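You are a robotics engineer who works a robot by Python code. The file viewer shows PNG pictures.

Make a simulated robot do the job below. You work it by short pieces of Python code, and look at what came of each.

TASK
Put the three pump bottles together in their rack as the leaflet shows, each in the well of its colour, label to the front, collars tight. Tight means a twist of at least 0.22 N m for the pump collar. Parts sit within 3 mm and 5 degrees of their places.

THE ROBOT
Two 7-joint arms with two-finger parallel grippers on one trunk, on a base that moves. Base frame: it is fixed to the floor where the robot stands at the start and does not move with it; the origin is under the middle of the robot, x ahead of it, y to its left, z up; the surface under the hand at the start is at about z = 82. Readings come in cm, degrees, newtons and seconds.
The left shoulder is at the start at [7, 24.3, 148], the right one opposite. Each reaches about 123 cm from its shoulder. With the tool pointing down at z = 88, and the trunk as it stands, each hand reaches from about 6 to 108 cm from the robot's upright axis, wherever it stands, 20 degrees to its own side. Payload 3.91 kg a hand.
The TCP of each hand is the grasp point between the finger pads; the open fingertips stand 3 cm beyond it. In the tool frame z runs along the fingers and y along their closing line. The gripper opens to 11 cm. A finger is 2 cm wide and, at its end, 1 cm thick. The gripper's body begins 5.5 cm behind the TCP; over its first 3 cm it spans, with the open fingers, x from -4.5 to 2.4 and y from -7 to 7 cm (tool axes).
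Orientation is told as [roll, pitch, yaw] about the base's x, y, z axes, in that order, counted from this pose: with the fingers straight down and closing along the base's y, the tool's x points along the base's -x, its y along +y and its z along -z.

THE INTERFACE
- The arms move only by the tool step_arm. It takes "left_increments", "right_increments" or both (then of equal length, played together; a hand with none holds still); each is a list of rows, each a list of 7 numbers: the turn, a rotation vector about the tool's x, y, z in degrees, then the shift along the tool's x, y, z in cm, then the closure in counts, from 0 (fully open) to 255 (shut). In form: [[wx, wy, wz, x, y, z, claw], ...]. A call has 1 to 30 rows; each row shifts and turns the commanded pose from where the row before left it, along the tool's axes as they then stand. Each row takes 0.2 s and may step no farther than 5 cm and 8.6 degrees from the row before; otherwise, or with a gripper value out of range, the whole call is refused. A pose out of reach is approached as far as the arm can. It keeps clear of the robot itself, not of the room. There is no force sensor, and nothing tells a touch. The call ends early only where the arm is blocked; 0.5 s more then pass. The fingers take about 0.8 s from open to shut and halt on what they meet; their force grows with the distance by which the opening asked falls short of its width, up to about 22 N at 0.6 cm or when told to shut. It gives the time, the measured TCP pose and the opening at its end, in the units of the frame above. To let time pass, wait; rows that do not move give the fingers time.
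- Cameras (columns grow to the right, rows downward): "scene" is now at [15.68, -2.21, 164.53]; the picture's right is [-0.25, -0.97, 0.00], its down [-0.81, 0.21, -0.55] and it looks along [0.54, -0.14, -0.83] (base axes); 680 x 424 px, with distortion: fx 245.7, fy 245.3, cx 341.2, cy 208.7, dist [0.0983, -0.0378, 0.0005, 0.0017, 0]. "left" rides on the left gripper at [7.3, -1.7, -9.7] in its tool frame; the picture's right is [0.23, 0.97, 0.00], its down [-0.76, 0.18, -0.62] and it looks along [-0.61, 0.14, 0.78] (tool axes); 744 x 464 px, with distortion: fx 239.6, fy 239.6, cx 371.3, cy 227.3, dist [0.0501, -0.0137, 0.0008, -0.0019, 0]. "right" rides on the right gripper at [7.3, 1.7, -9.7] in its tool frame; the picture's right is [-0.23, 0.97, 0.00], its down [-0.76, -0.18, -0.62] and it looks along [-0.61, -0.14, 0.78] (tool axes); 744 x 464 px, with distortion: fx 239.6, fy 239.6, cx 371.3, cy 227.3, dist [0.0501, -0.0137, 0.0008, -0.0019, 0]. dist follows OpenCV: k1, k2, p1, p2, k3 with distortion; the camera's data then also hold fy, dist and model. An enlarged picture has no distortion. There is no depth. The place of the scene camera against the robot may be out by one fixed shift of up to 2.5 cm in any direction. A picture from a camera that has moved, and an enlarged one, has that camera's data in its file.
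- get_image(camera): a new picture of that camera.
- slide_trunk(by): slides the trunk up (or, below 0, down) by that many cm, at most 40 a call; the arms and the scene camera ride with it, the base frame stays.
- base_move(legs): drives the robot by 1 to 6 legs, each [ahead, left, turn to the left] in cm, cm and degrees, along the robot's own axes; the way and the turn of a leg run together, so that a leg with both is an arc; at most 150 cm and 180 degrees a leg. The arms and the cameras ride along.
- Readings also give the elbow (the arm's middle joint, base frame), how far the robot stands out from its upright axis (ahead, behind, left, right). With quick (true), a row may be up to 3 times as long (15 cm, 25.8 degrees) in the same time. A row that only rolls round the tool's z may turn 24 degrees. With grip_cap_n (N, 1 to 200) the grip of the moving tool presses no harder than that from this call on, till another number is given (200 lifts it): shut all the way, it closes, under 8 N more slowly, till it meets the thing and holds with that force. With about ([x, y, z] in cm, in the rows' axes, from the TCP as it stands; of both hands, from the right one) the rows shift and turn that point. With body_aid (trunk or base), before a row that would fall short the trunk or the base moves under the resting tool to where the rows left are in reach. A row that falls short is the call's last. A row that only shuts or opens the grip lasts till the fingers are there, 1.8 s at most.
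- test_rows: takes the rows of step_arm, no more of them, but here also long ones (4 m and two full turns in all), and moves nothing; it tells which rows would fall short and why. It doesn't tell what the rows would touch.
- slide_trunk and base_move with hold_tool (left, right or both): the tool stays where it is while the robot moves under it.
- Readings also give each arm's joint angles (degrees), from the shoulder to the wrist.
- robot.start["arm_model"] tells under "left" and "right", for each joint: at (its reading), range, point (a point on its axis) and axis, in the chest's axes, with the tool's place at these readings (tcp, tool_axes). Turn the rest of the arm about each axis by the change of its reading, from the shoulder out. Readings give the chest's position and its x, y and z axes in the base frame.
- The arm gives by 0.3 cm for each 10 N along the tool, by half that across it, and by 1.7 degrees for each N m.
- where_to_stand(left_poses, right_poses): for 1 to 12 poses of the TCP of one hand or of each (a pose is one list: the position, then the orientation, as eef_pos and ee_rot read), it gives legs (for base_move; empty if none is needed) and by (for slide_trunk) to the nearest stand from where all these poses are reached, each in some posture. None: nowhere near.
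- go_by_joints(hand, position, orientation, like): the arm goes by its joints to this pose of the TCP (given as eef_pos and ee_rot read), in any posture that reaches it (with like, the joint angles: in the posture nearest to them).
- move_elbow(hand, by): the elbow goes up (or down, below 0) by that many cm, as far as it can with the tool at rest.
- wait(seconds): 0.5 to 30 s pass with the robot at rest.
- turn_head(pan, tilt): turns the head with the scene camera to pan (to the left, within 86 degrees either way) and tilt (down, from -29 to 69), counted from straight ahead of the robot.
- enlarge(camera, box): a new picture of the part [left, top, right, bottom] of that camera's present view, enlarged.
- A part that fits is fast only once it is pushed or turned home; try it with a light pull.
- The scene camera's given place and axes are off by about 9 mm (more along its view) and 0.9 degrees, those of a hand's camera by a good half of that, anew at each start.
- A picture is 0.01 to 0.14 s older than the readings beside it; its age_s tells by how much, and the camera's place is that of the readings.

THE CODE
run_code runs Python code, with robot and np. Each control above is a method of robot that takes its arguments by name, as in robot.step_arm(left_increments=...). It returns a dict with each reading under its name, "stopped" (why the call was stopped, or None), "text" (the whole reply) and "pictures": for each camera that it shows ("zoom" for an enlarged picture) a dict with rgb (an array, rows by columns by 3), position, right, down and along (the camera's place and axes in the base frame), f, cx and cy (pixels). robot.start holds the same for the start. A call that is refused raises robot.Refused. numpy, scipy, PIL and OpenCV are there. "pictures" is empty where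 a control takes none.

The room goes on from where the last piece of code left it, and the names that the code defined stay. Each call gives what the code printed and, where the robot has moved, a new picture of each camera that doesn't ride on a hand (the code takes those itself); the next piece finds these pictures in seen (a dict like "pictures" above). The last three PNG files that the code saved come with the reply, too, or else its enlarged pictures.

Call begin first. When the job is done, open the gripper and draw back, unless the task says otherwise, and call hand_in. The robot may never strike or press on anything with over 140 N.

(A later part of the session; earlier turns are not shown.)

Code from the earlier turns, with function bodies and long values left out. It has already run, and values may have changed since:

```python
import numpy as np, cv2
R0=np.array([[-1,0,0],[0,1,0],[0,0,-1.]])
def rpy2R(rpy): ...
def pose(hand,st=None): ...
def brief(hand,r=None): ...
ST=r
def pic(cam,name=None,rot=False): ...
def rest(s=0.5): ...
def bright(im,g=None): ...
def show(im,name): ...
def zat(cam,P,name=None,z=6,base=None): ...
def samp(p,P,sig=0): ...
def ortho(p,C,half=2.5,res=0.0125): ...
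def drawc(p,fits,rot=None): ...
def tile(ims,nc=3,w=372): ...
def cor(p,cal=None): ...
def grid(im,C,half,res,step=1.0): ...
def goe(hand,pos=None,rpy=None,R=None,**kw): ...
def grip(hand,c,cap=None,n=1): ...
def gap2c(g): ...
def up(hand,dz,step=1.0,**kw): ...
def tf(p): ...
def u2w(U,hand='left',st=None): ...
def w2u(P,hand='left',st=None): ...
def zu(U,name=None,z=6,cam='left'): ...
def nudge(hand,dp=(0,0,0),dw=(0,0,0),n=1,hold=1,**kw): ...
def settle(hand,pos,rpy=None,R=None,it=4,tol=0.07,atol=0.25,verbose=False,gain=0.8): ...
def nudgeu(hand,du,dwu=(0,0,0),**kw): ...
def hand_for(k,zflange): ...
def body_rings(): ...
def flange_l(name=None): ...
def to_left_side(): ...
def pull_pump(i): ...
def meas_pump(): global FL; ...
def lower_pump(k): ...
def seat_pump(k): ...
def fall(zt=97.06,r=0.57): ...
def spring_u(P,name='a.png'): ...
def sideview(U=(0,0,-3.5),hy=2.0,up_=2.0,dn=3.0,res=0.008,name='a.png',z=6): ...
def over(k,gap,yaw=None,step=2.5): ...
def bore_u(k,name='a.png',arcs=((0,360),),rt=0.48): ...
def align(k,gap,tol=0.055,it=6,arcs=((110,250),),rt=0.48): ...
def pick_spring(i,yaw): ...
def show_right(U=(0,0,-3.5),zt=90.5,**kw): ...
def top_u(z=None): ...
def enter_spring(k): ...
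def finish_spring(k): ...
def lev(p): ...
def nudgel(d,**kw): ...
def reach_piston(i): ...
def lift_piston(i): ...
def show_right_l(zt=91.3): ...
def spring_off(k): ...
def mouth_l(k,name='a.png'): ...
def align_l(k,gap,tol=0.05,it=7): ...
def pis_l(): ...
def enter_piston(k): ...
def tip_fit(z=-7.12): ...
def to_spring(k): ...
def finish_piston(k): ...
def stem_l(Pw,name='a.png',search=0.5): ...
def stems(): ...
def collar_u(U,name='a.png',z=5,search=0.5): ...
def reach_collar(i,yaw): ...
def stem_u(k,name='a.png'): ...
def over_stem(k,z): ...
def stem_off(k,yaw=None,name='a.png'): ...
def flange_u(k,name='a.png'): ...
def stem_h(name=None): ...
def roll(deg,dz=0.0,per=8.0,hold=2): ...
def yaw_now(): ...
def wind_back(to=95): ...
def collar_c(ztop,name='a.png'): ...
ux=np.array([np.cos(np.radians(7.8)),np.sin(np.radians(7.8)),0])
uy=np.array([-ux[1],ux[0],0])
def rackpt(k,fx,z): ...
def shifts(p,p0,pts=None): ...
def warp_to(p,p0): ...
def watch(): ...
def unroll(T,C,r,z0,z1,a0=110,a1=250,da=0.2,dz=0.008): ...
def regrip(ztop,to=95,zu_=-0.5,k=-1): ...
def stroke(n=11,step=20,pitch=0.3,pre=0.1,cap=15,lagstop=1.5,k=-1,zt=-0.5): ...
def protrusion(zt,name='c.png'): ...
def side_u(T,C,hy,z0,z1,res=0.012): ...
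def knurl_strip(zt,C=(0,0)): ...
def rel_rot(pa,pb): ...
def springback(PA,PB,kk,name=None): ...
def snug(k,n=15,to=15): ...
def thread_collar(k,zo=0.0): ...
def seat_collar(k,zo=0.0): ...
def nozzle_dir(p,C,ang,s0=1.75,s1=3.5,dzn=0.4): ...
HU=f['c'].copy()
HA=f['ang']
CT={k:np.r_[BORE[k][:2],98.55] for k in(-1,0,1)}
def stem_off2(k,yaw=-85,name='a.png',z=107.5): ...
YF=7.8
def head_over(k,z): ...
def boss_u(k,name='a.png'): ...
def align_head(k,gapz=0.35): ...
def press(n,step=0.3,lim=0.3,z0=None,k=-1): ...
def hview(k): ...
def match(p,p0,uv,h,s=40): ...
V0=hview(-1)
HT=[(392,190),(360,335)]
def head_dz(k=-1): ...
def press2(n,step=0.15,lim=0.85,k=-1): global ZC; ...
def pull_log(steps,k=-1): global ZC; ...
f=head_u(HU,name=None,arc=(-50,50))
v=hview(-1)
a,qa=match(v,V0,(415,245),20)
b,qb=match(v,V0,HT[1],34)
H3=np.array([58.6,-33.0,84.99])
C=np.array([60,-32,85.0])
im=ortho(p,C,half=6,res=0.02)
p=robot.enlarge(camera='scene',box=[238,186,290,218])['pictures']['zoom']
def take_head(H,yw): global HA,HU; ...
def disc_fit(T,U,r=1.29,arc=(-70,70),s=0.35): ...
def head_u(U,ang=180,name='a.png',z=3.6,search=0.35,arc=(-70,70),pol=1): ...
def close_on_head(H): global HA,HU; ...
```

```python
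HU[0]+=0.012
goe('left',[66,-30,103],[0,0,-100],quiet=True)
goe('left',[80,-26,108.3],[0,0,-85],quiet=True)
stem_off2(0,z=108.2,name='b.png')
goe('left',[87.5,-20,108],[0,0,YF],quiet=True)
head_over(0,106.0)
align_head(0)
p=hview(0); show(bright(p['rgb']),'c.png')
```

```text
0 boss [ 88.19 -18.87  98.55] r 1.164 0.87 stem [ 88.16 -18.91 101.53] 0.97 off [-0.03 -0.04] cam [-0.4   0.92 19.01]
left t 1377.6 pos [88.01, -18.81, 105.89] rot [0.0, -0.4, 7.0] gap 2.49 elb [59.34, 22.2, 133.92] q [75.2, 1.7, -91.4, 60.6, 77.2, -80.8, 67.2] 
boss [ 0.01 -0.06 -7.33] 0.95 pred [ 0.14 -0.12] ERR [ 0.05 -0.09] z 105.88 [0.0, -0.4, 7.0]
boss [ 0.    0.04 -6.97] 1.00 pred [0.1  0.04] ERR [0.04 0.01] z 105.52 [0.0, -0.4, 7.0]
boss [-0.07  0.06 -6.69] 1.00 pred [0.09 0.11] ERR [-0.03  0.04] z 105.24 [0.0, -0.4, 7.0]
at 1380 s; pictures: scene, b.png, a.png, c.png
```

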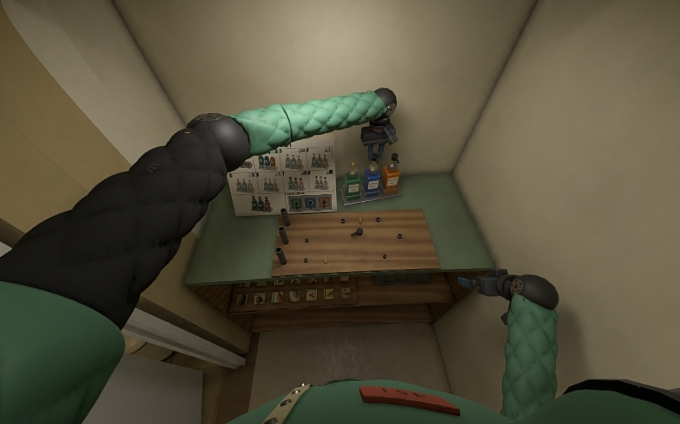

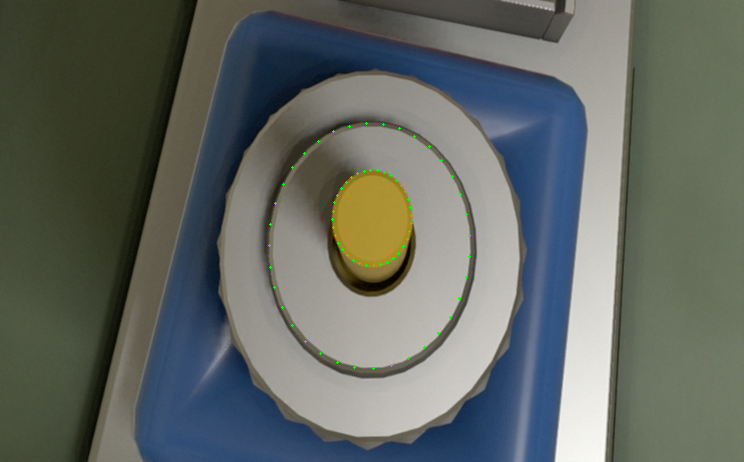

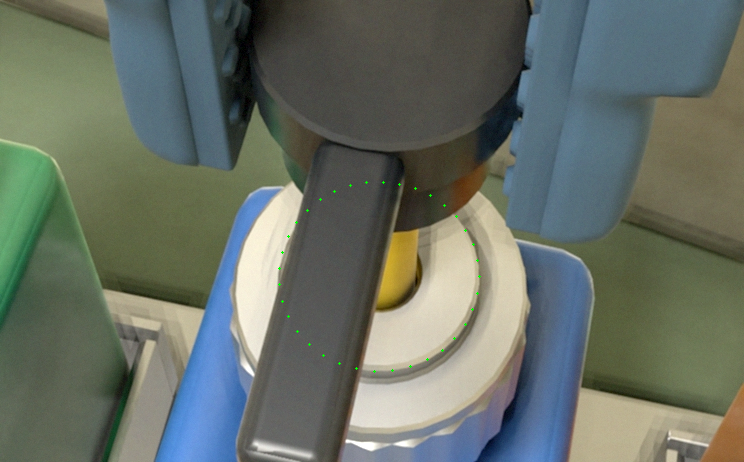

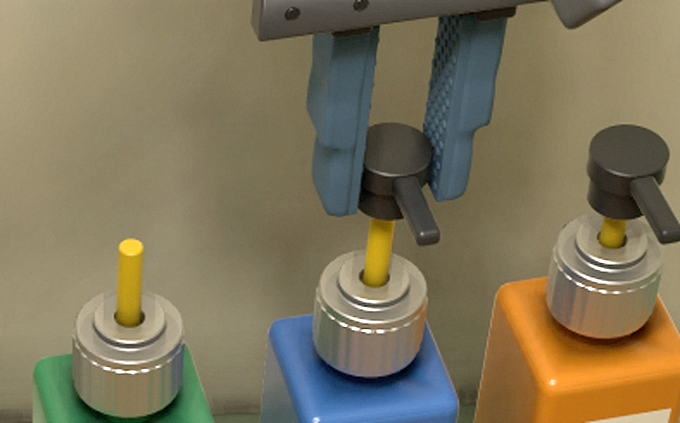

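```python
V0=hview(0); HT=[(398,160),(370,335),(128,360)]; Z0=pose('left')[0][2]; ZC=Z0
def head_dz(k):
    p=hview(k); a,qa=match(p,V0,HT[0],24,s=55); b,qb=match(p,V0,HT[1],34); d=a-b
    return -d[1]/22.0,d,min(qa,qb),p
def press2(n,step=0.15,lim=0.85,k=-1):
    global ZC
    for i in range(n):
        nudge('left',[0,0,-step],hold=3); ZC-=step; p,_=pose('left')
        q=zu([-0.6,0,-2.6],None,z=4.5); T=tf(q); f=disc_fit(T,HU,arc=(-45,45),s=0.3); dz,d,ql,v=head_dz(k)
        print('  cmd %.2f'%ZC,p,ST['left_ee_rot'],'lag %.2f'%(p[2]-ZC),'gap',ST['left_finger_gap'],'head in hand',f['c'][:2],'dz %.2f'%dz,d,'%.2f'%ql,'depth %.2f'%(101.53-(p[2]+HU[2]-2.1)))
        if p[2]-ZC>lim or abs(f['c'][0]-HU[0])>0.1: break
    show(bright(q['rgb'][::-1,::-1]),'b.png'); show(bright(v['rgb']),'c.png')
press2(4,step=0.3,lim=0.25,k=0)
```

```text
cmd 104.94 [ 88.04 -18.77 105.05] [0.0, -0.4, 7.0] lag 0.11 gap 2.49 head in hand [-0.07  0.  ] dz -0.31 [-3.83  6.75] 0.96 depth -0.09
  cmd 104.64 [ 88.1  -19.04 104.75] [0.0, -0.4, 7.0] lag 0.11 gap 2.49 head in hand [-0.07  0.  ] dz -0.67 [-0.83 14.74] 0.95 depth 0.20
  cmd 104.34 [ 88.26 -18.98 104.5 ] [0.0, -0.4, 6.9] lag 0.16 gap 2.49 head in hand [-0.07  0.  ] dz -0.86 [-1.12 18.94] 0.98 depth 0.45
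  cmd 104.04 [ 88.11 -19.03 104.38] [0.0, -0.5, 7.0] lag 0.34 gap 2.49 head in hand [-0.07  0.  ] dz -1.15 [-1.45 25.39] 0.93 depth 0.58
at 1384 s; pictures: scene, b.png, c.png
```

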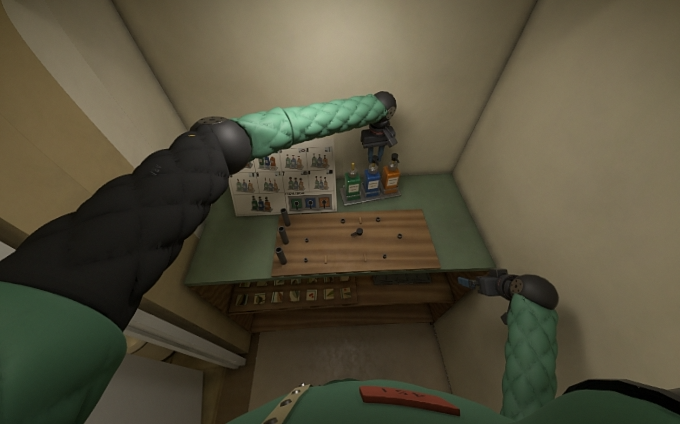

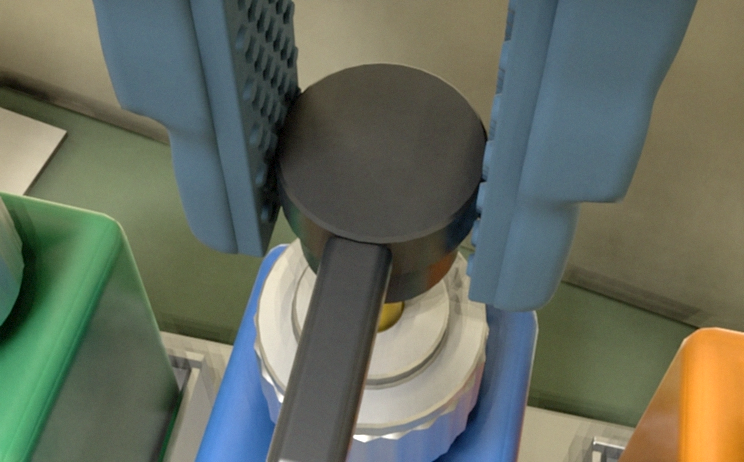

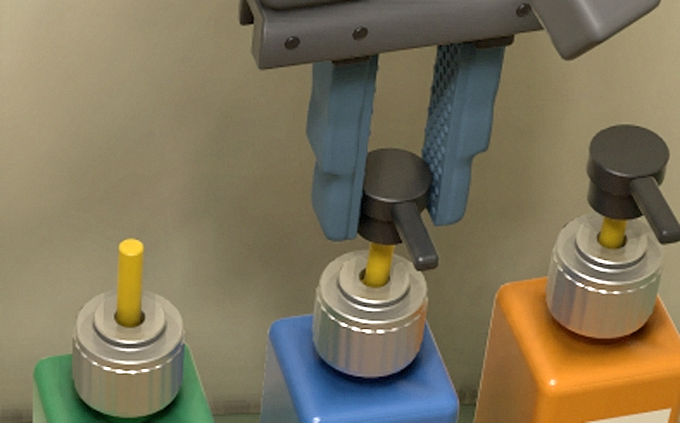

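```python
grip('left',255,cap=200); rest()
press2(12,step=0.15,lim=0.9,k=0)
```

```text
cmd 103.89 [ 88.18 -18.94 104.3 ] [-0.2, -0.4, 6.9] lag 0.41 gap 2.46 head in hand [-0.07  0.  ] dz -1.24 [-3.54 27.33] 0.93 depth 0.66
  cmd 103.74 [ 88.16 -18.89 104.08] [-0.2, -0.4, 6.9] lag 0.34 gap 2.46 head in hand [-0.07  0.  ] dz -1.32 [-4.73 29.06] 0.93 depth 0.88
  cmd 103.59 [ 88.1  -19.   103.93] [-0.2, -0.4, 6.9] lag 0.34 gap 2.46 head in hand [-0.07  0.  ] dz -1.57 [-3.05 34.5 ] 0.92 depth 1.02
  cmd 103.44 [ 88.18 -18.85 103.85] [-0.2, -0.4, 6.9] lag 0.41 gap 2.46 head in hand [-0.07  0.  ] dz -1.72 [-5.61 37.78] 0.92 depth 1.11
  cmd 103.29 [ 88.1  -19.   103.67] [-0.2, -0.4, 6.9] lag 0.38 gap 2.46 head in hand [-0.07  0.  ] dz -1.78 [-4.18 39.11] 0.92 depth 1.28
  cmd 103.14 [ 88.07 -19.02 103.62] [-0.2, -0.4, 6.9] lag 0.48 gap 2.46 head in hand [-0.07  0.  ] dz -1.87 [-3.66 41.1 ] 0.93 depth 1.33
  cmd 102.99 [ 88.13 -19.09 103.64] [-0.2, -0.4, 6.9] lag 0.65 gap 2.46 head in hand [-0.07  0.  ] dz -1.84 [-5.16 40.56] 0.92 depth 1.31
  cmd 102.84 [ 88.12 -19.05 103.62] [-0.4, -0.5, 6.9] lag 0.78 gap 2.46 head in hand [-0.07  0.  ] dz -1.87 [-5.93 41.21] 0.93 depth 1.33
  cmd 102.69 [ 88.13 -19.09 103.61] [-0.4, -0.5, 7.0] lag 0.92 gap 2.46 head in hand [-0.07  0.  ] dz -1.87 [-4.57 41.22] 0.93 depth 1.34
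at 1393 s; pictures: scene, b.png, c.png
```

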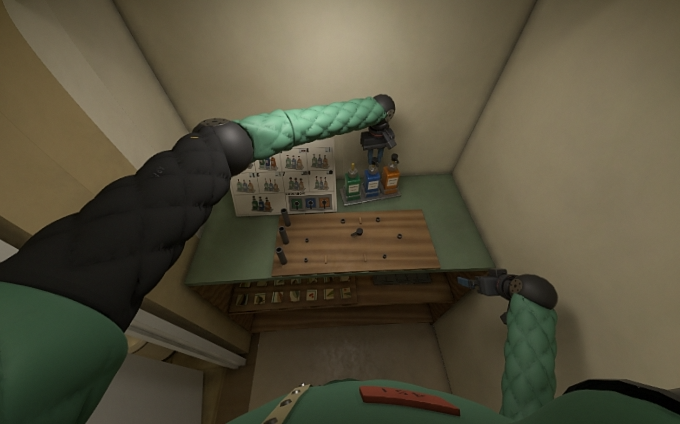

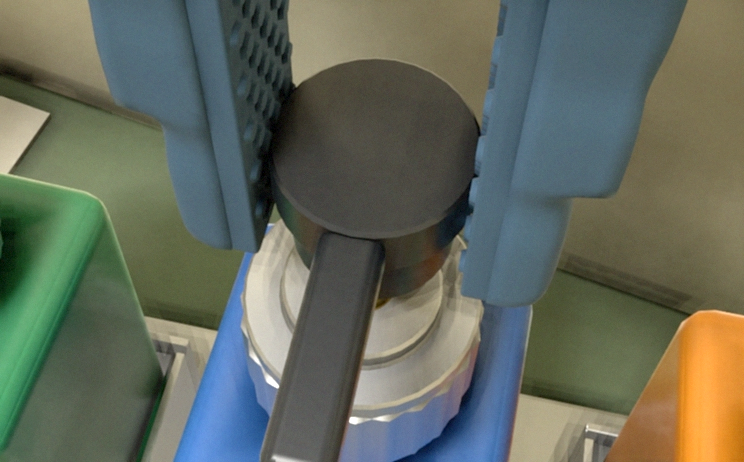

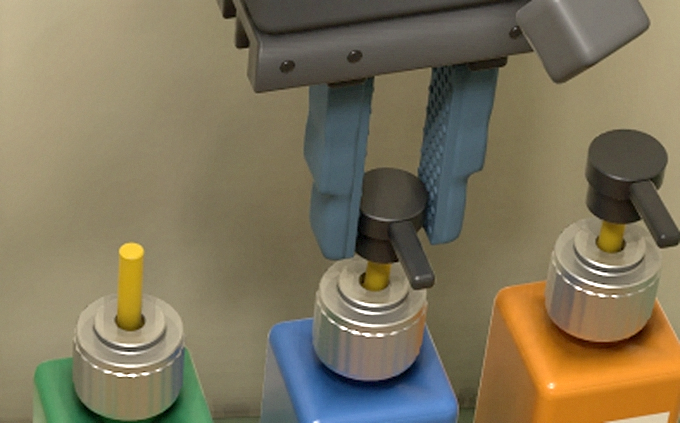

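```python
V0=hview(0); HT=[(394,205),(370,338),(128,362)]
v=pull_log([0.45,0.4,0.25,0.25,-0.4,-0.35,-0.3,0.4],k=0)
f=head_u(HU,name=None,arc=(-50,50)); print('nozzle world',yaw_now()+f['ang'])
grip('left',gap2c(4.2),cap=15); rest(); brief('left')
up('left',5); rest()
show(bright(hview(0)['rgb']),'c.png')
goe('left',[76,-15,108.5],[0,0,-30],quiet=True)
H1=np.array([66.6,-11.4,84.99])
goe('left',[H1[0],H1[1],92],[0,0,-62],quiet=True); rest(); brief('left')
p=pic('left'); im=ortho(p,H1,half=6,res=0.02); show(grid(im,H1,6,0.02,1),'a.png')
```

```text
cmd 103.14 [ 88.11 -19.06 103.63] head-collar 0.00 collar-neighbour -0.00 0.98 0.99 0.99
  cmd 103.54 [ 88.13 -18.93 103.7 ] head-collar -0.02 collar-neighbour 0.00 0.95 0.98 0.99
  cmd 103.79 [ 88.05 -18.8  103.83] head-collar 0.16 collar-neighbour -0.00 0.94 0.99 0.99
  cmd 104.04 [ 88.05 -18.83 104.01] head-collar 0.15 collar-neighbour 0.17 0.97 0.94 0.99
  cmd 103.64 [ 87.97 -18.93 103.67] head-collar 0.07 collar-neighbour -0.03 0.94 0.91 0.99
  cmd 103.29 [ 88.07 -18.97 103.7 ] head-collar -0.02 collar-neighbour -0.03 0.95 0.93 0.98
  cmd 102.99 [ 88.01 -19.04 103.62] head-collar 0.03 collar-neighbour -0.03 0.97 0.92 0.99
  cmd 103.39 [ 87.93 -18.88 103.65] head-collar 0.01 collar-neighbour -0.03 0.94 0.90 0.99
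head [-0.06  0.   -1.33] sc 0.46 1.00 nozzle 180.8 [[6.32, -0.0, -0.43], [5.68, -0.0, 0.37]] pred [-0.05 -0.01 -1.33]
nozzle world 187.73541788462182
left t 1401.6 pos [88.04, -18.82, 103.38] rot [-0.3, -0.3, 7.0] gap 4.17 elb [58.91, 21.62, 132.52] q [73.6, 1.2, -91.7, 59.1, 76.4, -79.2, 66.3] 
left t 1403.1 pos [88.06, -18.87, 108.43] rot [-0.3, -0.3, 7.0] gap 4.17 elb [59.73, 22.88, 135.48] q [76.6, 2.3, -91.0, 62.2, 78.3, -81.7, 67.7] 
left t 1407.9 pos [66.56, -11.37, 91.78] rot [0.0, -0.1, -62.2] gap 4.17 elb [56.37, 34.72, 128.47] q [69.6, 15.0, -105.0, 91.5, 68.1, -71.2, 20.7]
at 1408 s; pictures: scene, c.png, a.png
```

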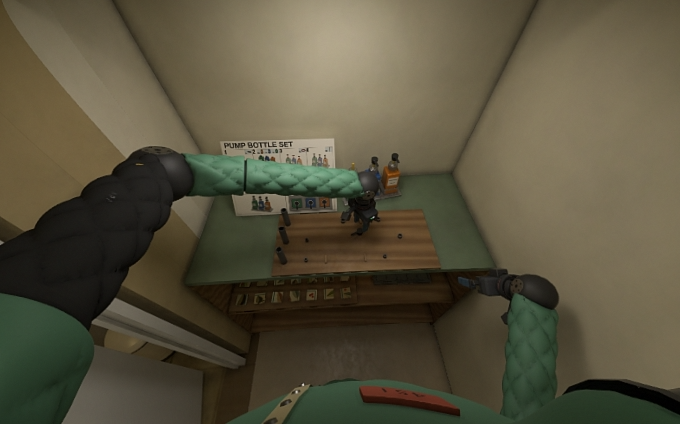

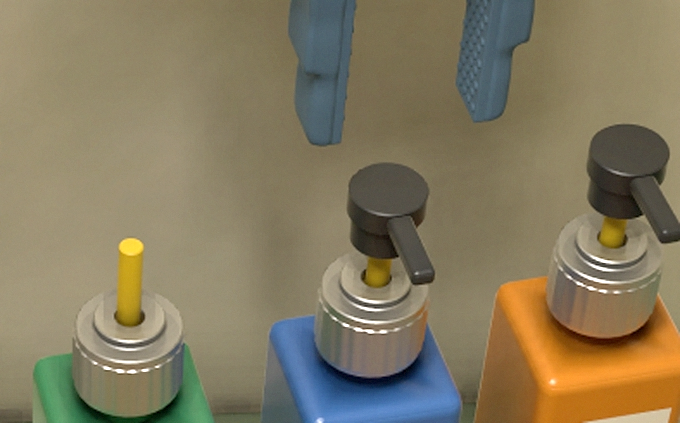

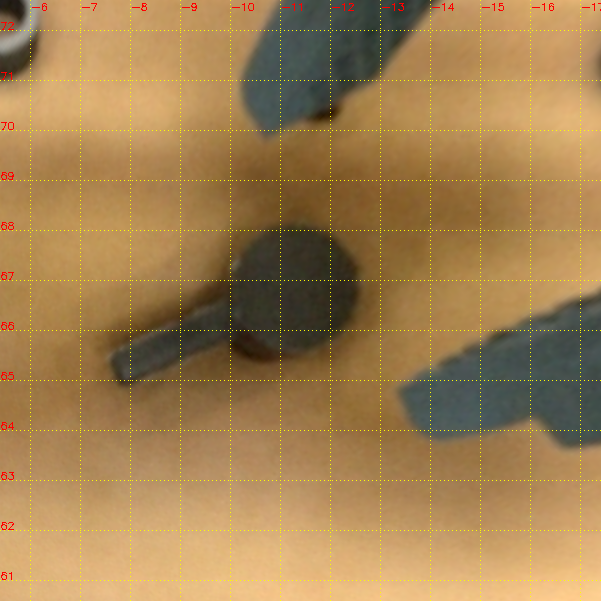

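```python
def take_head(H,yw):
    goe('left',[H[0],H[1],91.8],[0,0,yw],quiet=True); rest()
    f=head_u(w2u(H),name='a.png'); assert f['inl']>0.8; H[:2]=u2w(f['c'])[:2]; yw=yaw_now()+f['ang']-180; print(H,yw)
    goe('left',[H[0],H[1],86.35],[0,0,yw],step=1); print(settle('left',[H[0],H[1],86.35],[0,0,yw],it=3,tol=0.12,atol=0.2))
    close_on_head(H)
H1=np.array([66.8,-11.3,84.99]); take_head(H1,-66)
```

```text
head [ 0.09  0.03 -6.83] sc 0.46 1.00 nozzle 180.7 [[2.34, -0.0, -0.39], [2.68, -0.0, 0.37]] pred [ 0.13 -0.07 -6.83]
[ 66.88 -11.22  84.99] -65.54684291998792
left t 1410.8 pos [66.94, -11.1, 86.56] rot [-0.2, -0.3, -65.3] gap 4.17 elb [55.23, 33.72, 125.84] q [66.6, 13.8, -106.4, 86.6, 66.7, -67.8, 15.5] 
(array([-0.05, -0.02, -0.02]), array([-0.08,  0.18, -0.25]))
head [ 0.06  0.03 -1.38] sc 0.36 1.00 nozzle 180.0 [[3.11, -0.0, -0.41], [3.54, -0.0, 0.36]] pred [-0.   -0.06 -1.38]
left t 1416.5 pos [66.95, -11.23, 86.38] rot [0.2, 0.3, -65.3] gap 2.5 elb [55.65, 33.17, 125.72] q [66.5, 13.4, -106.5, 86.3, 66.5, -68.3, 15.6] 
left t 1418.0 pos [67.02, -11.27, 91.36] rot [0.2, 0.3, -65.3] gap 2.5 elb [56.27, 34.62, 128.43] q [69.4, 14.8, -105.1, 90.6, 68.3, -71.2, 16.9] 
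head [ 0.07  0.01 -1.39] sc 0.89 1.00 nozzle 180.0 [[4.77, -0.0, -0.4], [4.34, -0.0, 0.38]] pred [ 0.06  0.   -1.39]
at 1418 s; pictures: scene, a.png, b.png, c.png
```

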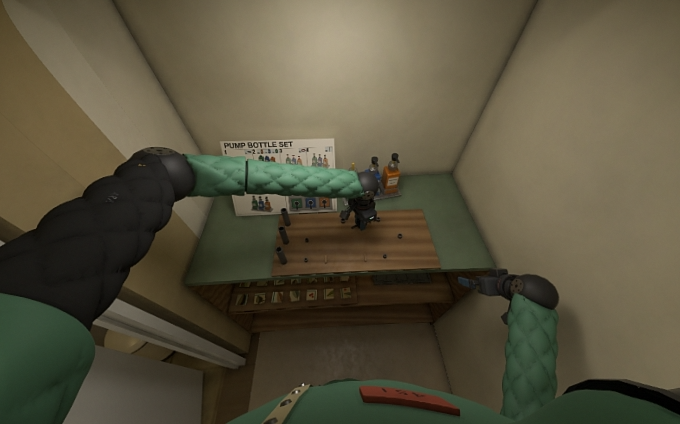

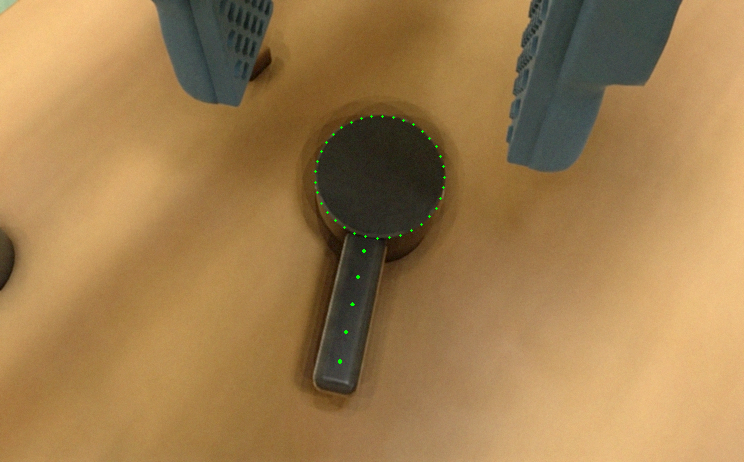

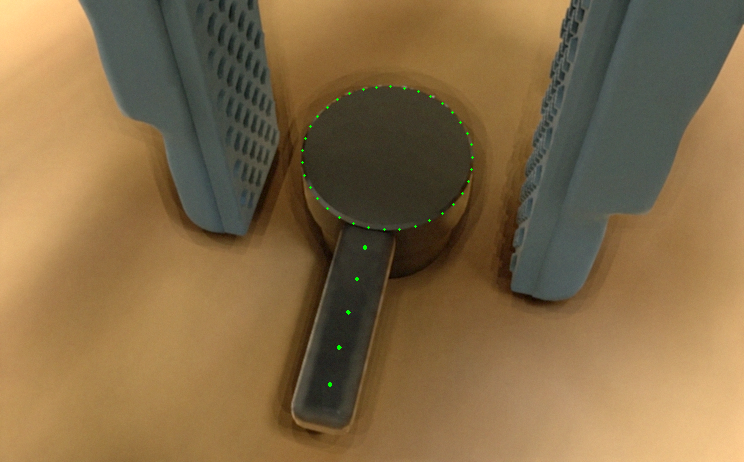

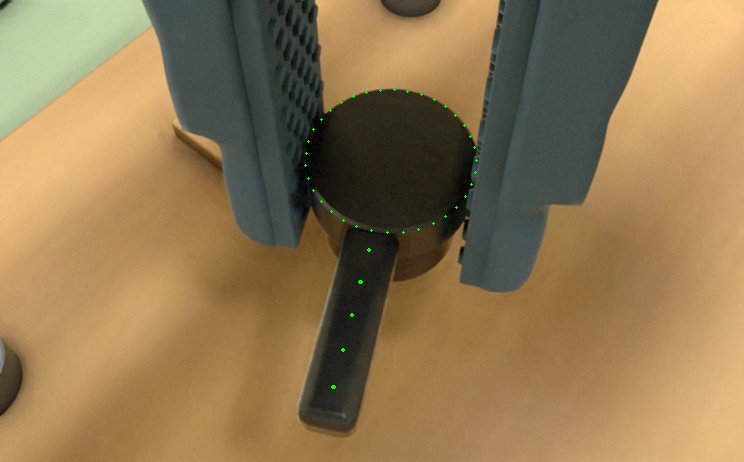

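```python
HU[0]+=0.012
goe('left',[72,-15,104],[0,0,-80],quiet=True)
goe('left',[80,-16.5,108.4],[0,0,-85],quiet=True)
stem_off2(1,z=108.3,name='b.png')
goe('left',[86.5,-12.5,108.2],[0,0,YF],quiet=True)
head_over(1,106.1)
align_head(1)
p=hview(1); show(bright(p['rgb']),'c.png')
```

```text
1 boss [ 87.   -10.58  98.55] r 1.146 0.87 stem [ 87.07 -10.55 101.53] 0.96 off [0.07 0.03] cam [-0.57  0.85 19.28]
left t 1428.3 pos [87.18, -10.52, 106.01] rot [-0.1, -0.3, 8.3] gap 2.5 elb [59.69, 30.43, 136.17] q [78.0, 10.7, -96.0, 70.7, 80.8, -78.0, 69.8] 
boss [-0.04  0.11 -7.46] 0.83 pred [-0.14 -0.02] ERR [-0.04  0.11] z 106.01 [-0.1, -0.3, 8.3]
boss [-0.    0.04 -7.07] 0.81 pred [ 0.06 -0.06] ERR [-0.    0.04] z 105.62 [-0.1, -0.3, 8.3]
boss [ 0.08  0.03 -6.98] 0.86 pred [0.05 0.07] ERR [0.08 0.03] z 105.53 [-0.1, -0.3, 8.3]
boss [-0.08  0.04 -6.71] 0.88 pred [ 0.01 -0.02] ERR [-0.08  0.05] z 105.26 [-0.1, -0.3, 8.3]
boss [ 0.04  0.01 -6.79] 0.90 pred [0.12 0.01] ERR [0.04 0.02] z 105.34 [0.0, -0.3, 8.3]
at 1433 s; pictures: scene, b.png, a.png, c.png
```

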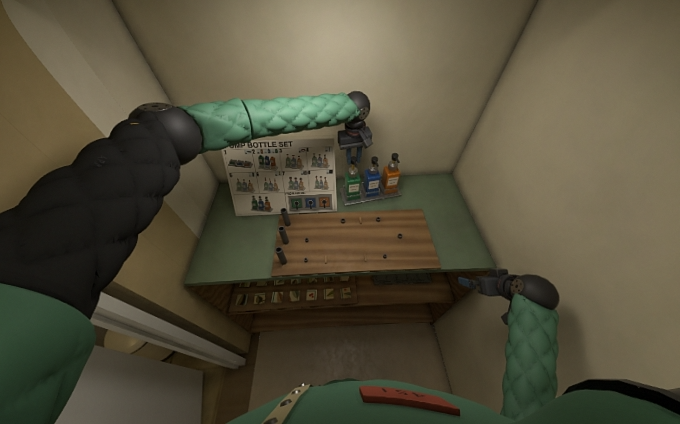

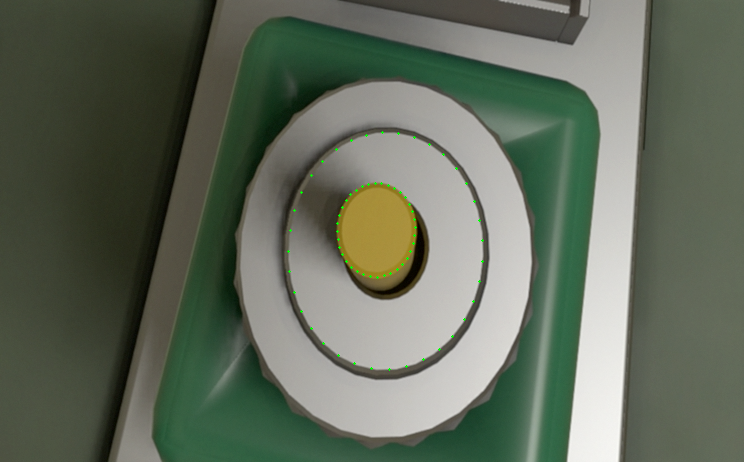

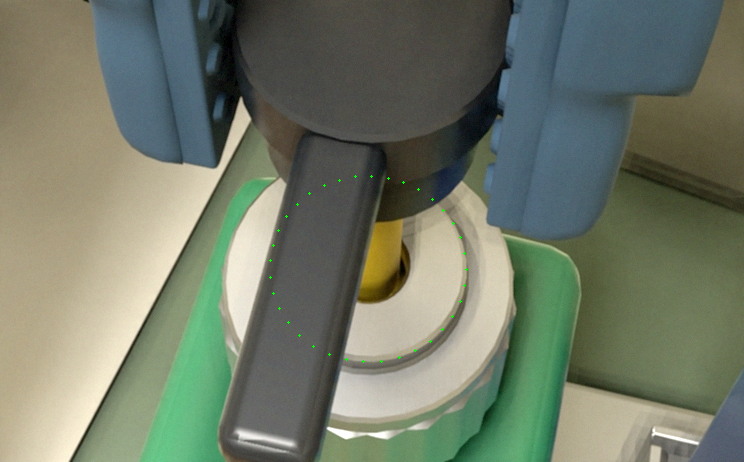

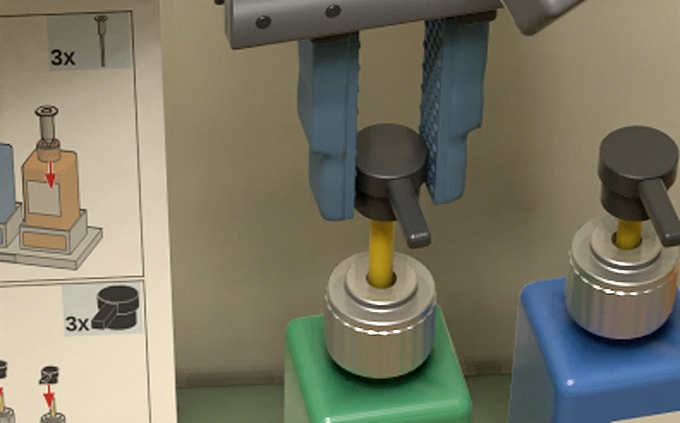

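```python
V0=hview(1); HT=[(391,162),(380,335),(600,300)]; Z0=pose('left')[0][2]; ZC=Z0
press2(4,step=0.3,lim=0.25,k=1)
```

```text
cmd 105.04 [ 86.89 -10.55 105.07] [-0.1, -0.3, 8.3] lag 0.03 gap 2.5 head in hand [0.08 0.03] dz -0.30 [-0.29  6.61] 0.95 depth -0.05
  cmd 104.74 [ 86.92 -10.48 104.68] [0.0, -0.2, 8.3] lag -0.06 gap 2.5 head in hand [0.08 0.02] dz -0.68 [-4.05 15.01] 0.96 depth 0.33
  cmd 104.44 [ 86.95 -10.51 104.54] [-0.1, -0.3, 8.3] lag 0.10 gap 2.5 head in hand [0.08 0.02] dz -0.86 [-1.1  18.82] 0.97 depth 0.47
  cmd 104.14 [ 86.96 -10.5  104.36] [-0.1, -0.3, 8.3] lag 0.22 gap 2.5 head in hand [0.08 0.02] dz -1.10 [-1.62 24.19] 0.96 depth 0.66
at 1437 s; pictures: scene, b.png, c.png
```

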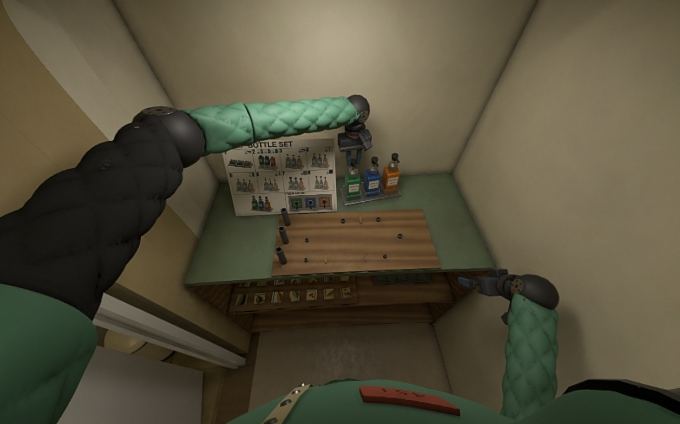

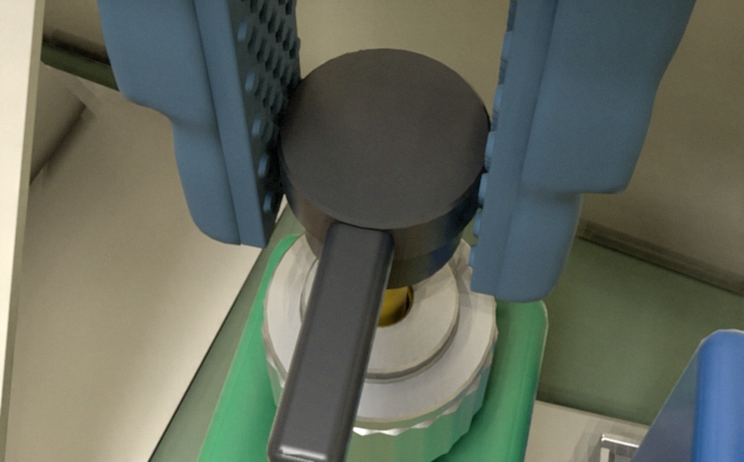

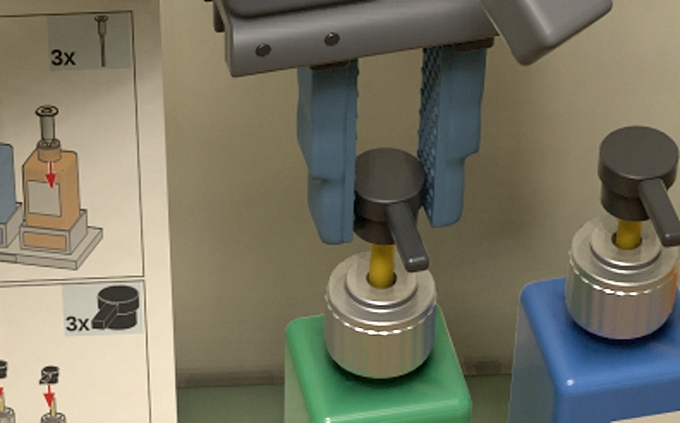

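```python
grip('left',255,cap=200); rest()
press2(12,step=0.15,lim=0.82,k=1)
```

```text
cmd 103.99 [ 87.14 -10.41 104.29] [-0.2, -0.3, 8.1] lag 0.30 gap 2.48 head in hand [0.08 0.02] dz -1.16 [-3.86 25.48] 0.93 depth 0.72
  cmd 103.84 [ 87.06 -10.54 104.05] [-0.2, -0.3, 8.1] lag 0.21 gap 2.48 head in hand [0.08 0.02] dz -1.26 [-0.41 27.64] 0.94 depth 0.97
  cmd 103.69 [ 87.08 -10.47 104.1 ] [-0.2, -0.3, 8.1] lag 0.41 gap 2.48 head in hand [0.08 0.02] dz -1.27 [-2.71 27.93] 0.95 depth 0.92
  cmd 103.54 [ 87.11 -10.49 103.89] [-0.2, -0.3, 8.1] lag 0.35 gap 2.48 head in hand [0.08 0.02] dz -1.54 [-1.74 33.94] 0.96 depth 1.12
  cmd 103.39 [ 87.1  -10.5  103.62] [-0.5, -0.2, 8.2] lag 0.23 gap 2.48 head in hand [0.08 0.02] dz -1.69 [-4.27 37.28] 0.95 depth 1.39
  cmd 103.24 [ 87.11 -10.52 103.57] [-0.5, -0.2, 8.2] lag 0.33 gap 2.48 head in hand [0.08 0.02] dz -1.73 [-3.86 38.15] 0.96 depth 1.45
  cmd 103.09 [ 87.12 -10.6  103.45] [-0.5, -0.2, 8.2] lag 0.36 gap 2.48 head in hand [0.08 0.02] dz -1.74 [-3.05 38.3 ] 0.95 depth 1.56
  cmd 102.94 [ 87.14 -10.64 103.44] [-0.4, -0.2, 8.2] lag 0.50 gap 2.48 head in hand [0.08 0.02] dz -1.74 [-2.16 38.27] 0.91 depth 1.58
  cmd 102.79 [ 87.32 -10.65 103.48] [-0.4, -0.3, 8.2] lag 0.69 gap 2.48 head in hand [0.08 0.02] dz -1.78 [-1.98 39.16] 0.92 depth 1.53
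  cmd 102.64 [ 87.32 -10.65 103.48] [-0.4, -0.3, 8.2] lag 0.84 gap 2.48 head in hand [0.08 0.02] dz -1.77 [-1.07 39.04] 0.88 depth 1.53
at 1447 s; pictures: scene, b.png, c.png
```

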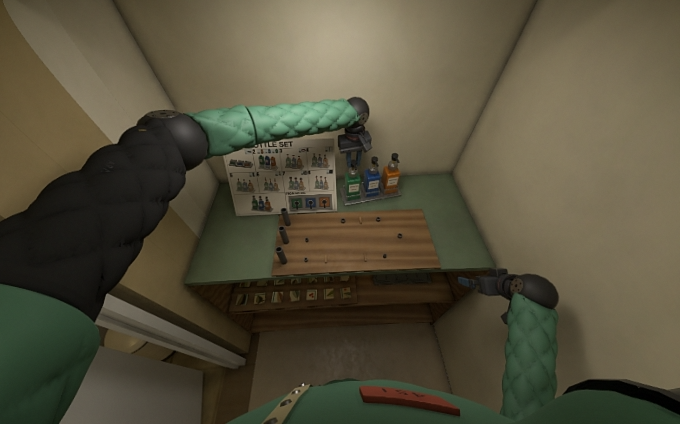

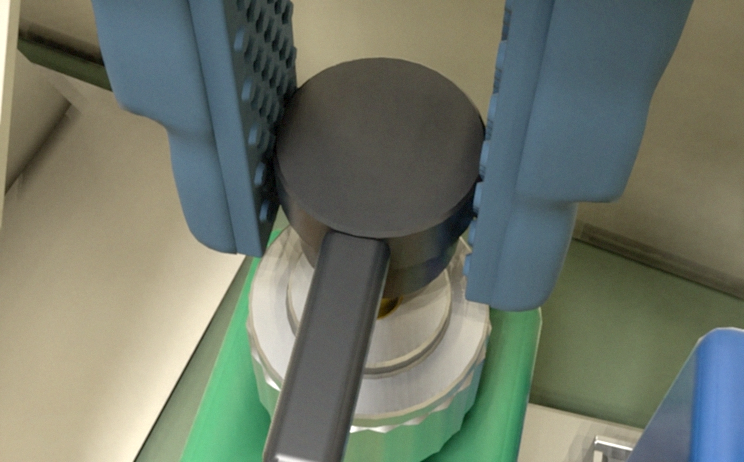

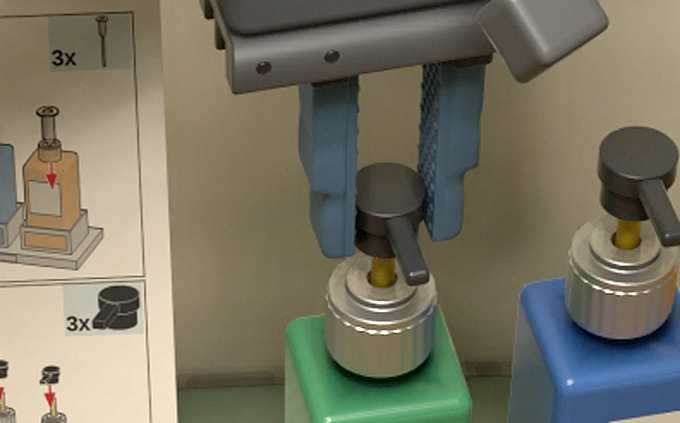

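```python
V0=hview(1); HT=[(391,200),(380,335),(600,300)]
v=pull_log([0.45,0.4,0.25,0.25,-0.4,-0.35,-0.25,0.4],k=1)
f=head_u(HU,name=None,arc=(-50,50)); print('nozzle world',yaw_now()+f['ang'])
grip('left',gap2c(4.2),cap=15); rest(); brief('left')
up('left',5.5); rest()
p=zat('scene',[88.3,-19,93],None,z=6); show(bright(p['rgb']),'c.png')
p=robot.enlarge(camera='scene',box=[238,186,290,218])['pictures']['zoom']; show(cv2.resize(bright(p['rgb']),None,fx=1.6,fy=1.6,interpolation=cv2.INTER_CUBIC),'b.png')
p=robot.enlarge(camera='scene',box=[284,186,338,220])['pictures']['zoom']; LP=p; show(cv2.resize(bright(p['rgb']),None,fx=1.6,fy=1.6,interpolation=cv2.INTER_CUBIC),'a.png')
```

```text
cmd 103.09 [ 87.29 -10.61 103.49] head-collar -0.01 collar-neighbour -0.01 0.92 0.97 0.99
  cmd 103.49 [ 87.02 -10.57 103.63] head-collar 0.00 collar-neighbour -0.02 0.96 0.94 0.99
  cmd 103.74 [ 87.1  -10.55 103.91] head-collar 0.08 collar-neighbour -0.02 0.94 0.92 0.99
  cmd 103.99 [ 87.02 -10.56 103.97] head-collar 0.06 collar-neighbour 0.16 0.95 0.90 0.94
  cmd 103.59 [ 87.1  -10.49 103.67] head-collar -0.13 collar-neighbour 0.02 0.92 0.91 0.94
  cmd 103.24 [ 87.08 -10.5  103.63] head-collar -0.18 collar-neighbour 0.01 0.93 0.92 0.96
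  cmd 102.99 [ 87.02 -10.71 103.52] head-collar -0.15 collar-neighbour 0.03 0.95 0.90 0.96
  cmd 103.39 [ 87.05 -10.53 103.65] head-collar -0.14 collar-neighbour 0.02 0.92 0.89 0.93
head [ 0.08  0.02 -1.39] sc 0.50 1.00 nozzle 180.8 [[5.94, -0.0, -0.44], [4.88, -0.0, 0.37]] pred [ 0.09  0.01 -1.39]
nozzle world 188.97762629952325
left t 1455.2 pos [86.95, -10.56, 103.44] rot [-0.2, -0.2, 8.2] gap 4.13 elb [59.16, 30.57, 134.68] q [76.2, 10.4, -96.2, 69.4, 79.7, -76.6, 69.1] 
left t 1456.7 pos [86.93, -10.52, 108.81] rot [-0.2, -0.2, 8.2] gap 4.13 elb [59.8, 31.59, 137.79] q [78.9, 11.4, -94.8, 72.1, 81.3, -79.5, 70.2]
at 1457 s; pictures: scene, c.png, b.png, a.png
```

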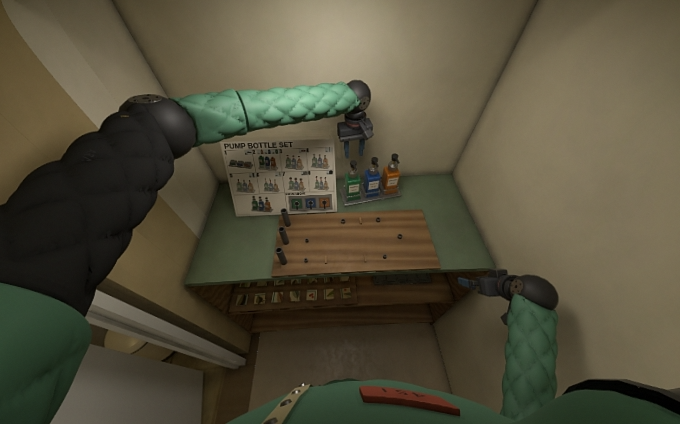

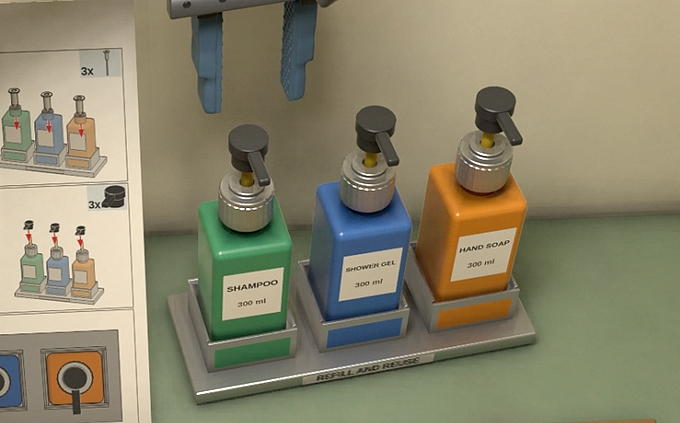

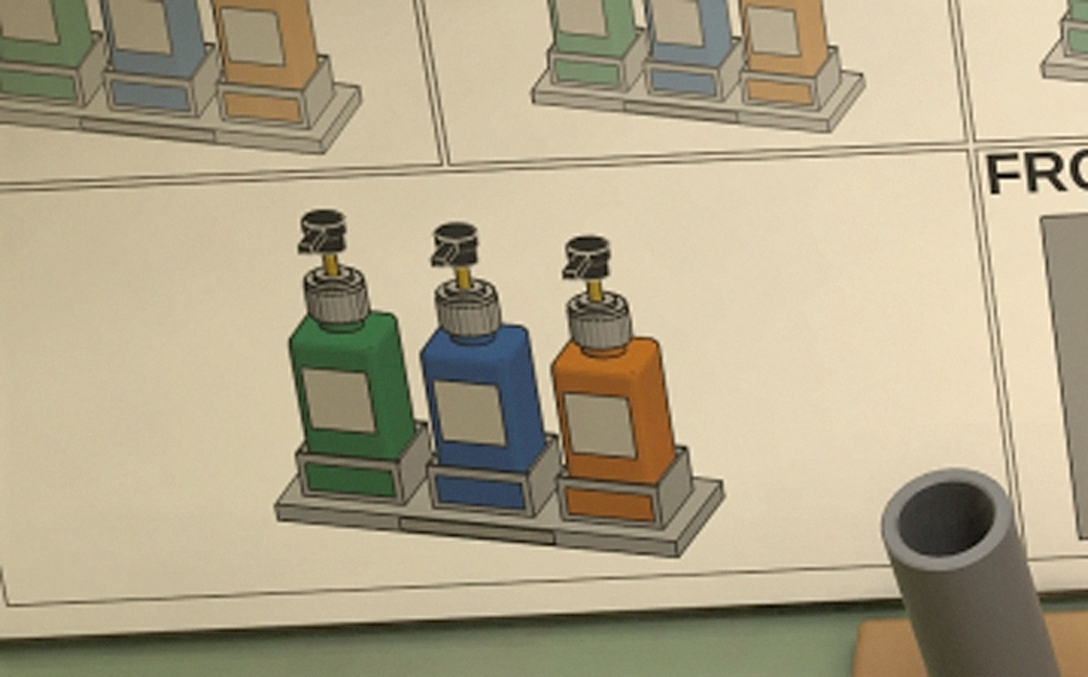

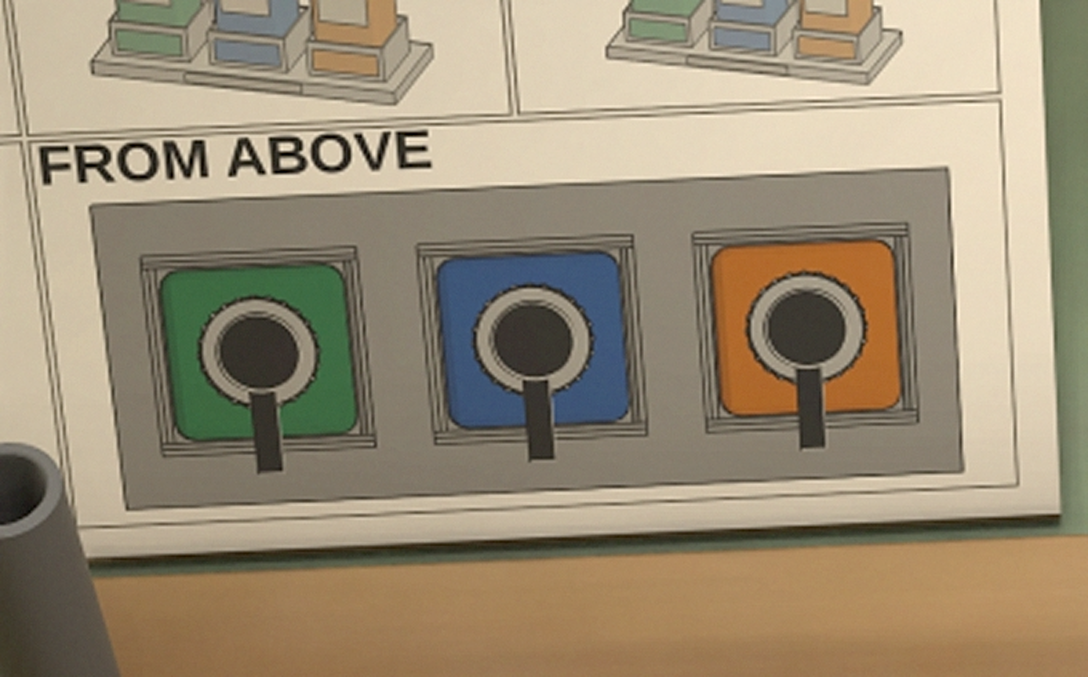

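```python
def rack_ortho(p,C,half=4.4,res=0.018):
    g=np.arange(half,-half,-res); A,B=np.meshgrid(g,g,indexing='ij')
    im=bright(samp(cor(p),np.array(C,float)+A[...,None]*ux+B[...,None]*uy)).copy()
    for t in np.arange(-4,4.1,1):
        i=int(round((half-t)/res)); im[i,::5]=(255,255,0); im[::5,i]=(255,255,0)
    return im
def edge_dir(p,C,axis,lo,hi,span=1.8):
    """angle (deg, about z, from the rack axes) and offset of a straight edge on the plane z=C[2]"""
    d,n=(ux,uy) if axis==0 else (uy,-ux)
    s=np.arange(-span,span,0.04); t=np.arange(lo-0.3,hi+0.3,0.008); S,Tt=np.meshgrid(s,t,indexing='ij')
    im=samp(cor(p),np.array(C,float)+S[...,None]*d+Tt[...,None]*n).astype(float); im=cv2.GaussianBlur(im,(0,0),1.5); G=np.linalg.norm(np.gradient(im,axis=1),axis=2)
    best=(-1,0,0)
    for sl in np.arange(-7,7.01,0.1):
        off=np.tan(np.radians(sl))*s; A=np.mean([np.interp(t+o,t,G[i]) for i,o in enumerate(off)],0); A[(t<lo)|(t>hi)]=0; j=A.argmax()
        if A[j]>best[0]: best=(A[j],sl,t[j])
    return np.round(best,2)
TOP={}; ims=[]
for k in(1,0,-1):
    sh=rpy2R([0,0,-85])@R0@np.array([6.8,1.5,0])
    goe('left',np.r_[CT[k][:2]+sh[:2]-[0.6,0],109],[0,0,-85],quiet=True); rest()
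    p=zat('left',CT[k]+[-0.6,0,0],None,z=2.9); TOP[k]=p; c=cor(p)
    hd=disc_fit(c,np.r_[CT[k][:2],102.35],arc=(-140,140),s=0.4)
    a,r=nozzle_dir(c,hd['c'],187.8)
    print(k,'cam',c['position']-CT[k],'head',hd['c'],'%.2f'%hd['inl'],'nozzle %.1f'%a,r.tolist())
    Cb=np.r_[CT[k][:2],94.1]
    print('   bottle edges',[edge_dir(p,Cb,ax,*rg).tolist() for ax in(0,1) for rg in((2.5,3.15),(-3.15,-2.5))])
    ims.append(rack_ortho(p,Cb))
show(tile(ims,3,489),'a.png')
```

```text
1 cam [-0.44  0.16 20.12] head [ 87.03 -10.59 102.35] 0.99 nozzle 188.0 [[12.94, -0.0, -0.38], [12.05, -0.0, 0.4]]
   bottle edges [[0.21, -0.0, 2.53], [11.91, -1.6, -2.82], [17.72, -1.6, 2.84], [3.83, -1.7, -2.75]]
0 cam [-0.66  0.46 19.89] head [ 88.01 -18.91 102.35] 0.66 nozzle 187.0 [[10.9, -0.0, -0.39], [9.66, -0.0, 0.4]]
   bottle edges [[0.4, 7.0, 2.5], [4.64, -0.3, -2.75], [12.85, -1.0, 2.93], [3.39, -1.0, -2.66]]
-1 cam [-0.5   0.08 19.91] head [ 89.16 -27.13 102.35] 1.00 nozzle 188.4 [[6.51, 0.5, -0.39], [6.28, -0.0, 0.4]]
   bottle edges [[0.16, -6.3, 2.52], [7.41, -0.3, -3.11], [4.51, -0.4, 2.83], [3.03, -0.5, -2.8]]
at 1465 s; pictures: scene, a.png
```

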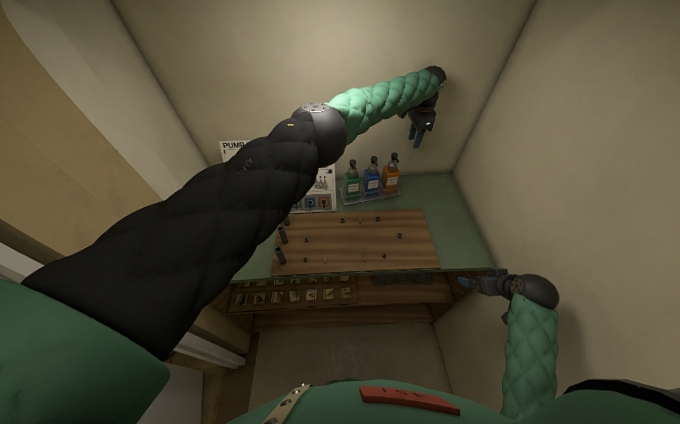

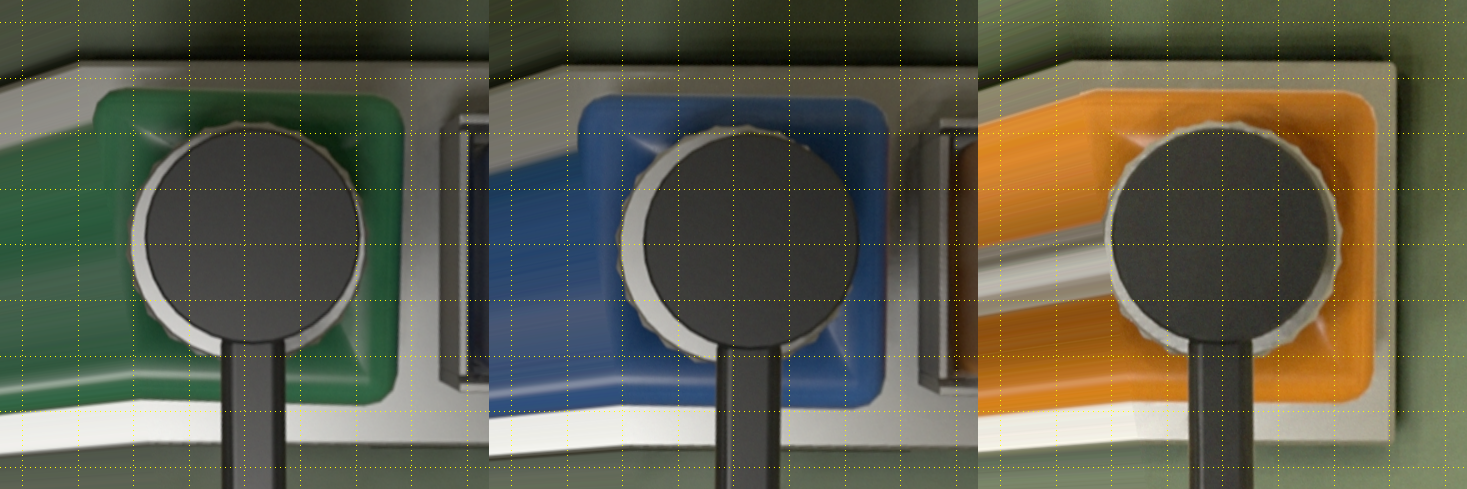

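```python
goe('left',[76,-28,110],[0,0,-40],quiet=True)
goe('left',[55,-22,104],[0,0,0],quiet=True)
goe('left',[46,-18,100],[0,0,0],quiet=True)
grip('left',0,cap=200); rest(1.0); brief('left'); brief('right')
p=zat('scene',[88.3,-19,93],None,z=6); show(bright(p['rgb']),'c.png')
p=robot.enlarge(camera='scene',box=[238,186,290,218])['pictures']['zoom']
# rectify the leaflet's finished picture onto the leaflet's plane
up_=np.array([0.52,0,1.0]); up_/=np.linalg.norm(up_); n_=np.array([1,0,-0.52])
def hit(p,u,v):
    d=np.array(p['along'])+np.array(p['right'])*(u-p['cx'])/p['f']+np.array(p['down'])*(v-p['cy'])/p['f']; o=np.array(p['position']); return o+d*((np.array([79,0,82])-o)@n_)/(d@n_)
C=hit(p,300,230); print(C)
g=np.arange(5,-5,-0.01); A,B=np.meshgrid(g,g,indexing='ij')
im=bright(samp(p,C+A[...,None]*up_+B[...,None]*np.array([0,1,0.]))); show(im,'a.png')
```

```text
left t 1472.6 pos [45.68, -17.76, 99.93] rot [0.2, 0.4, 0.1] gap 10.97 elb [53.87, 31.51, 121.77] q [61.3, 11.7, -97.6, 113.1, 59.0, -89.4, 103.5] 
right t 1472.6 pos [43.03, -47.15, 87.96] rot [0.1, -30.4, -0.2] gap 11.0 elb [-11.01, -24.27, 96.75] q [-22.8, -1.9, 30.3, 124.2, 23.6, -75.8, -26.7] 
[81.55 25.78 86.9 ]
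at 1473 s; pictures: scene, c.png, a.png
```

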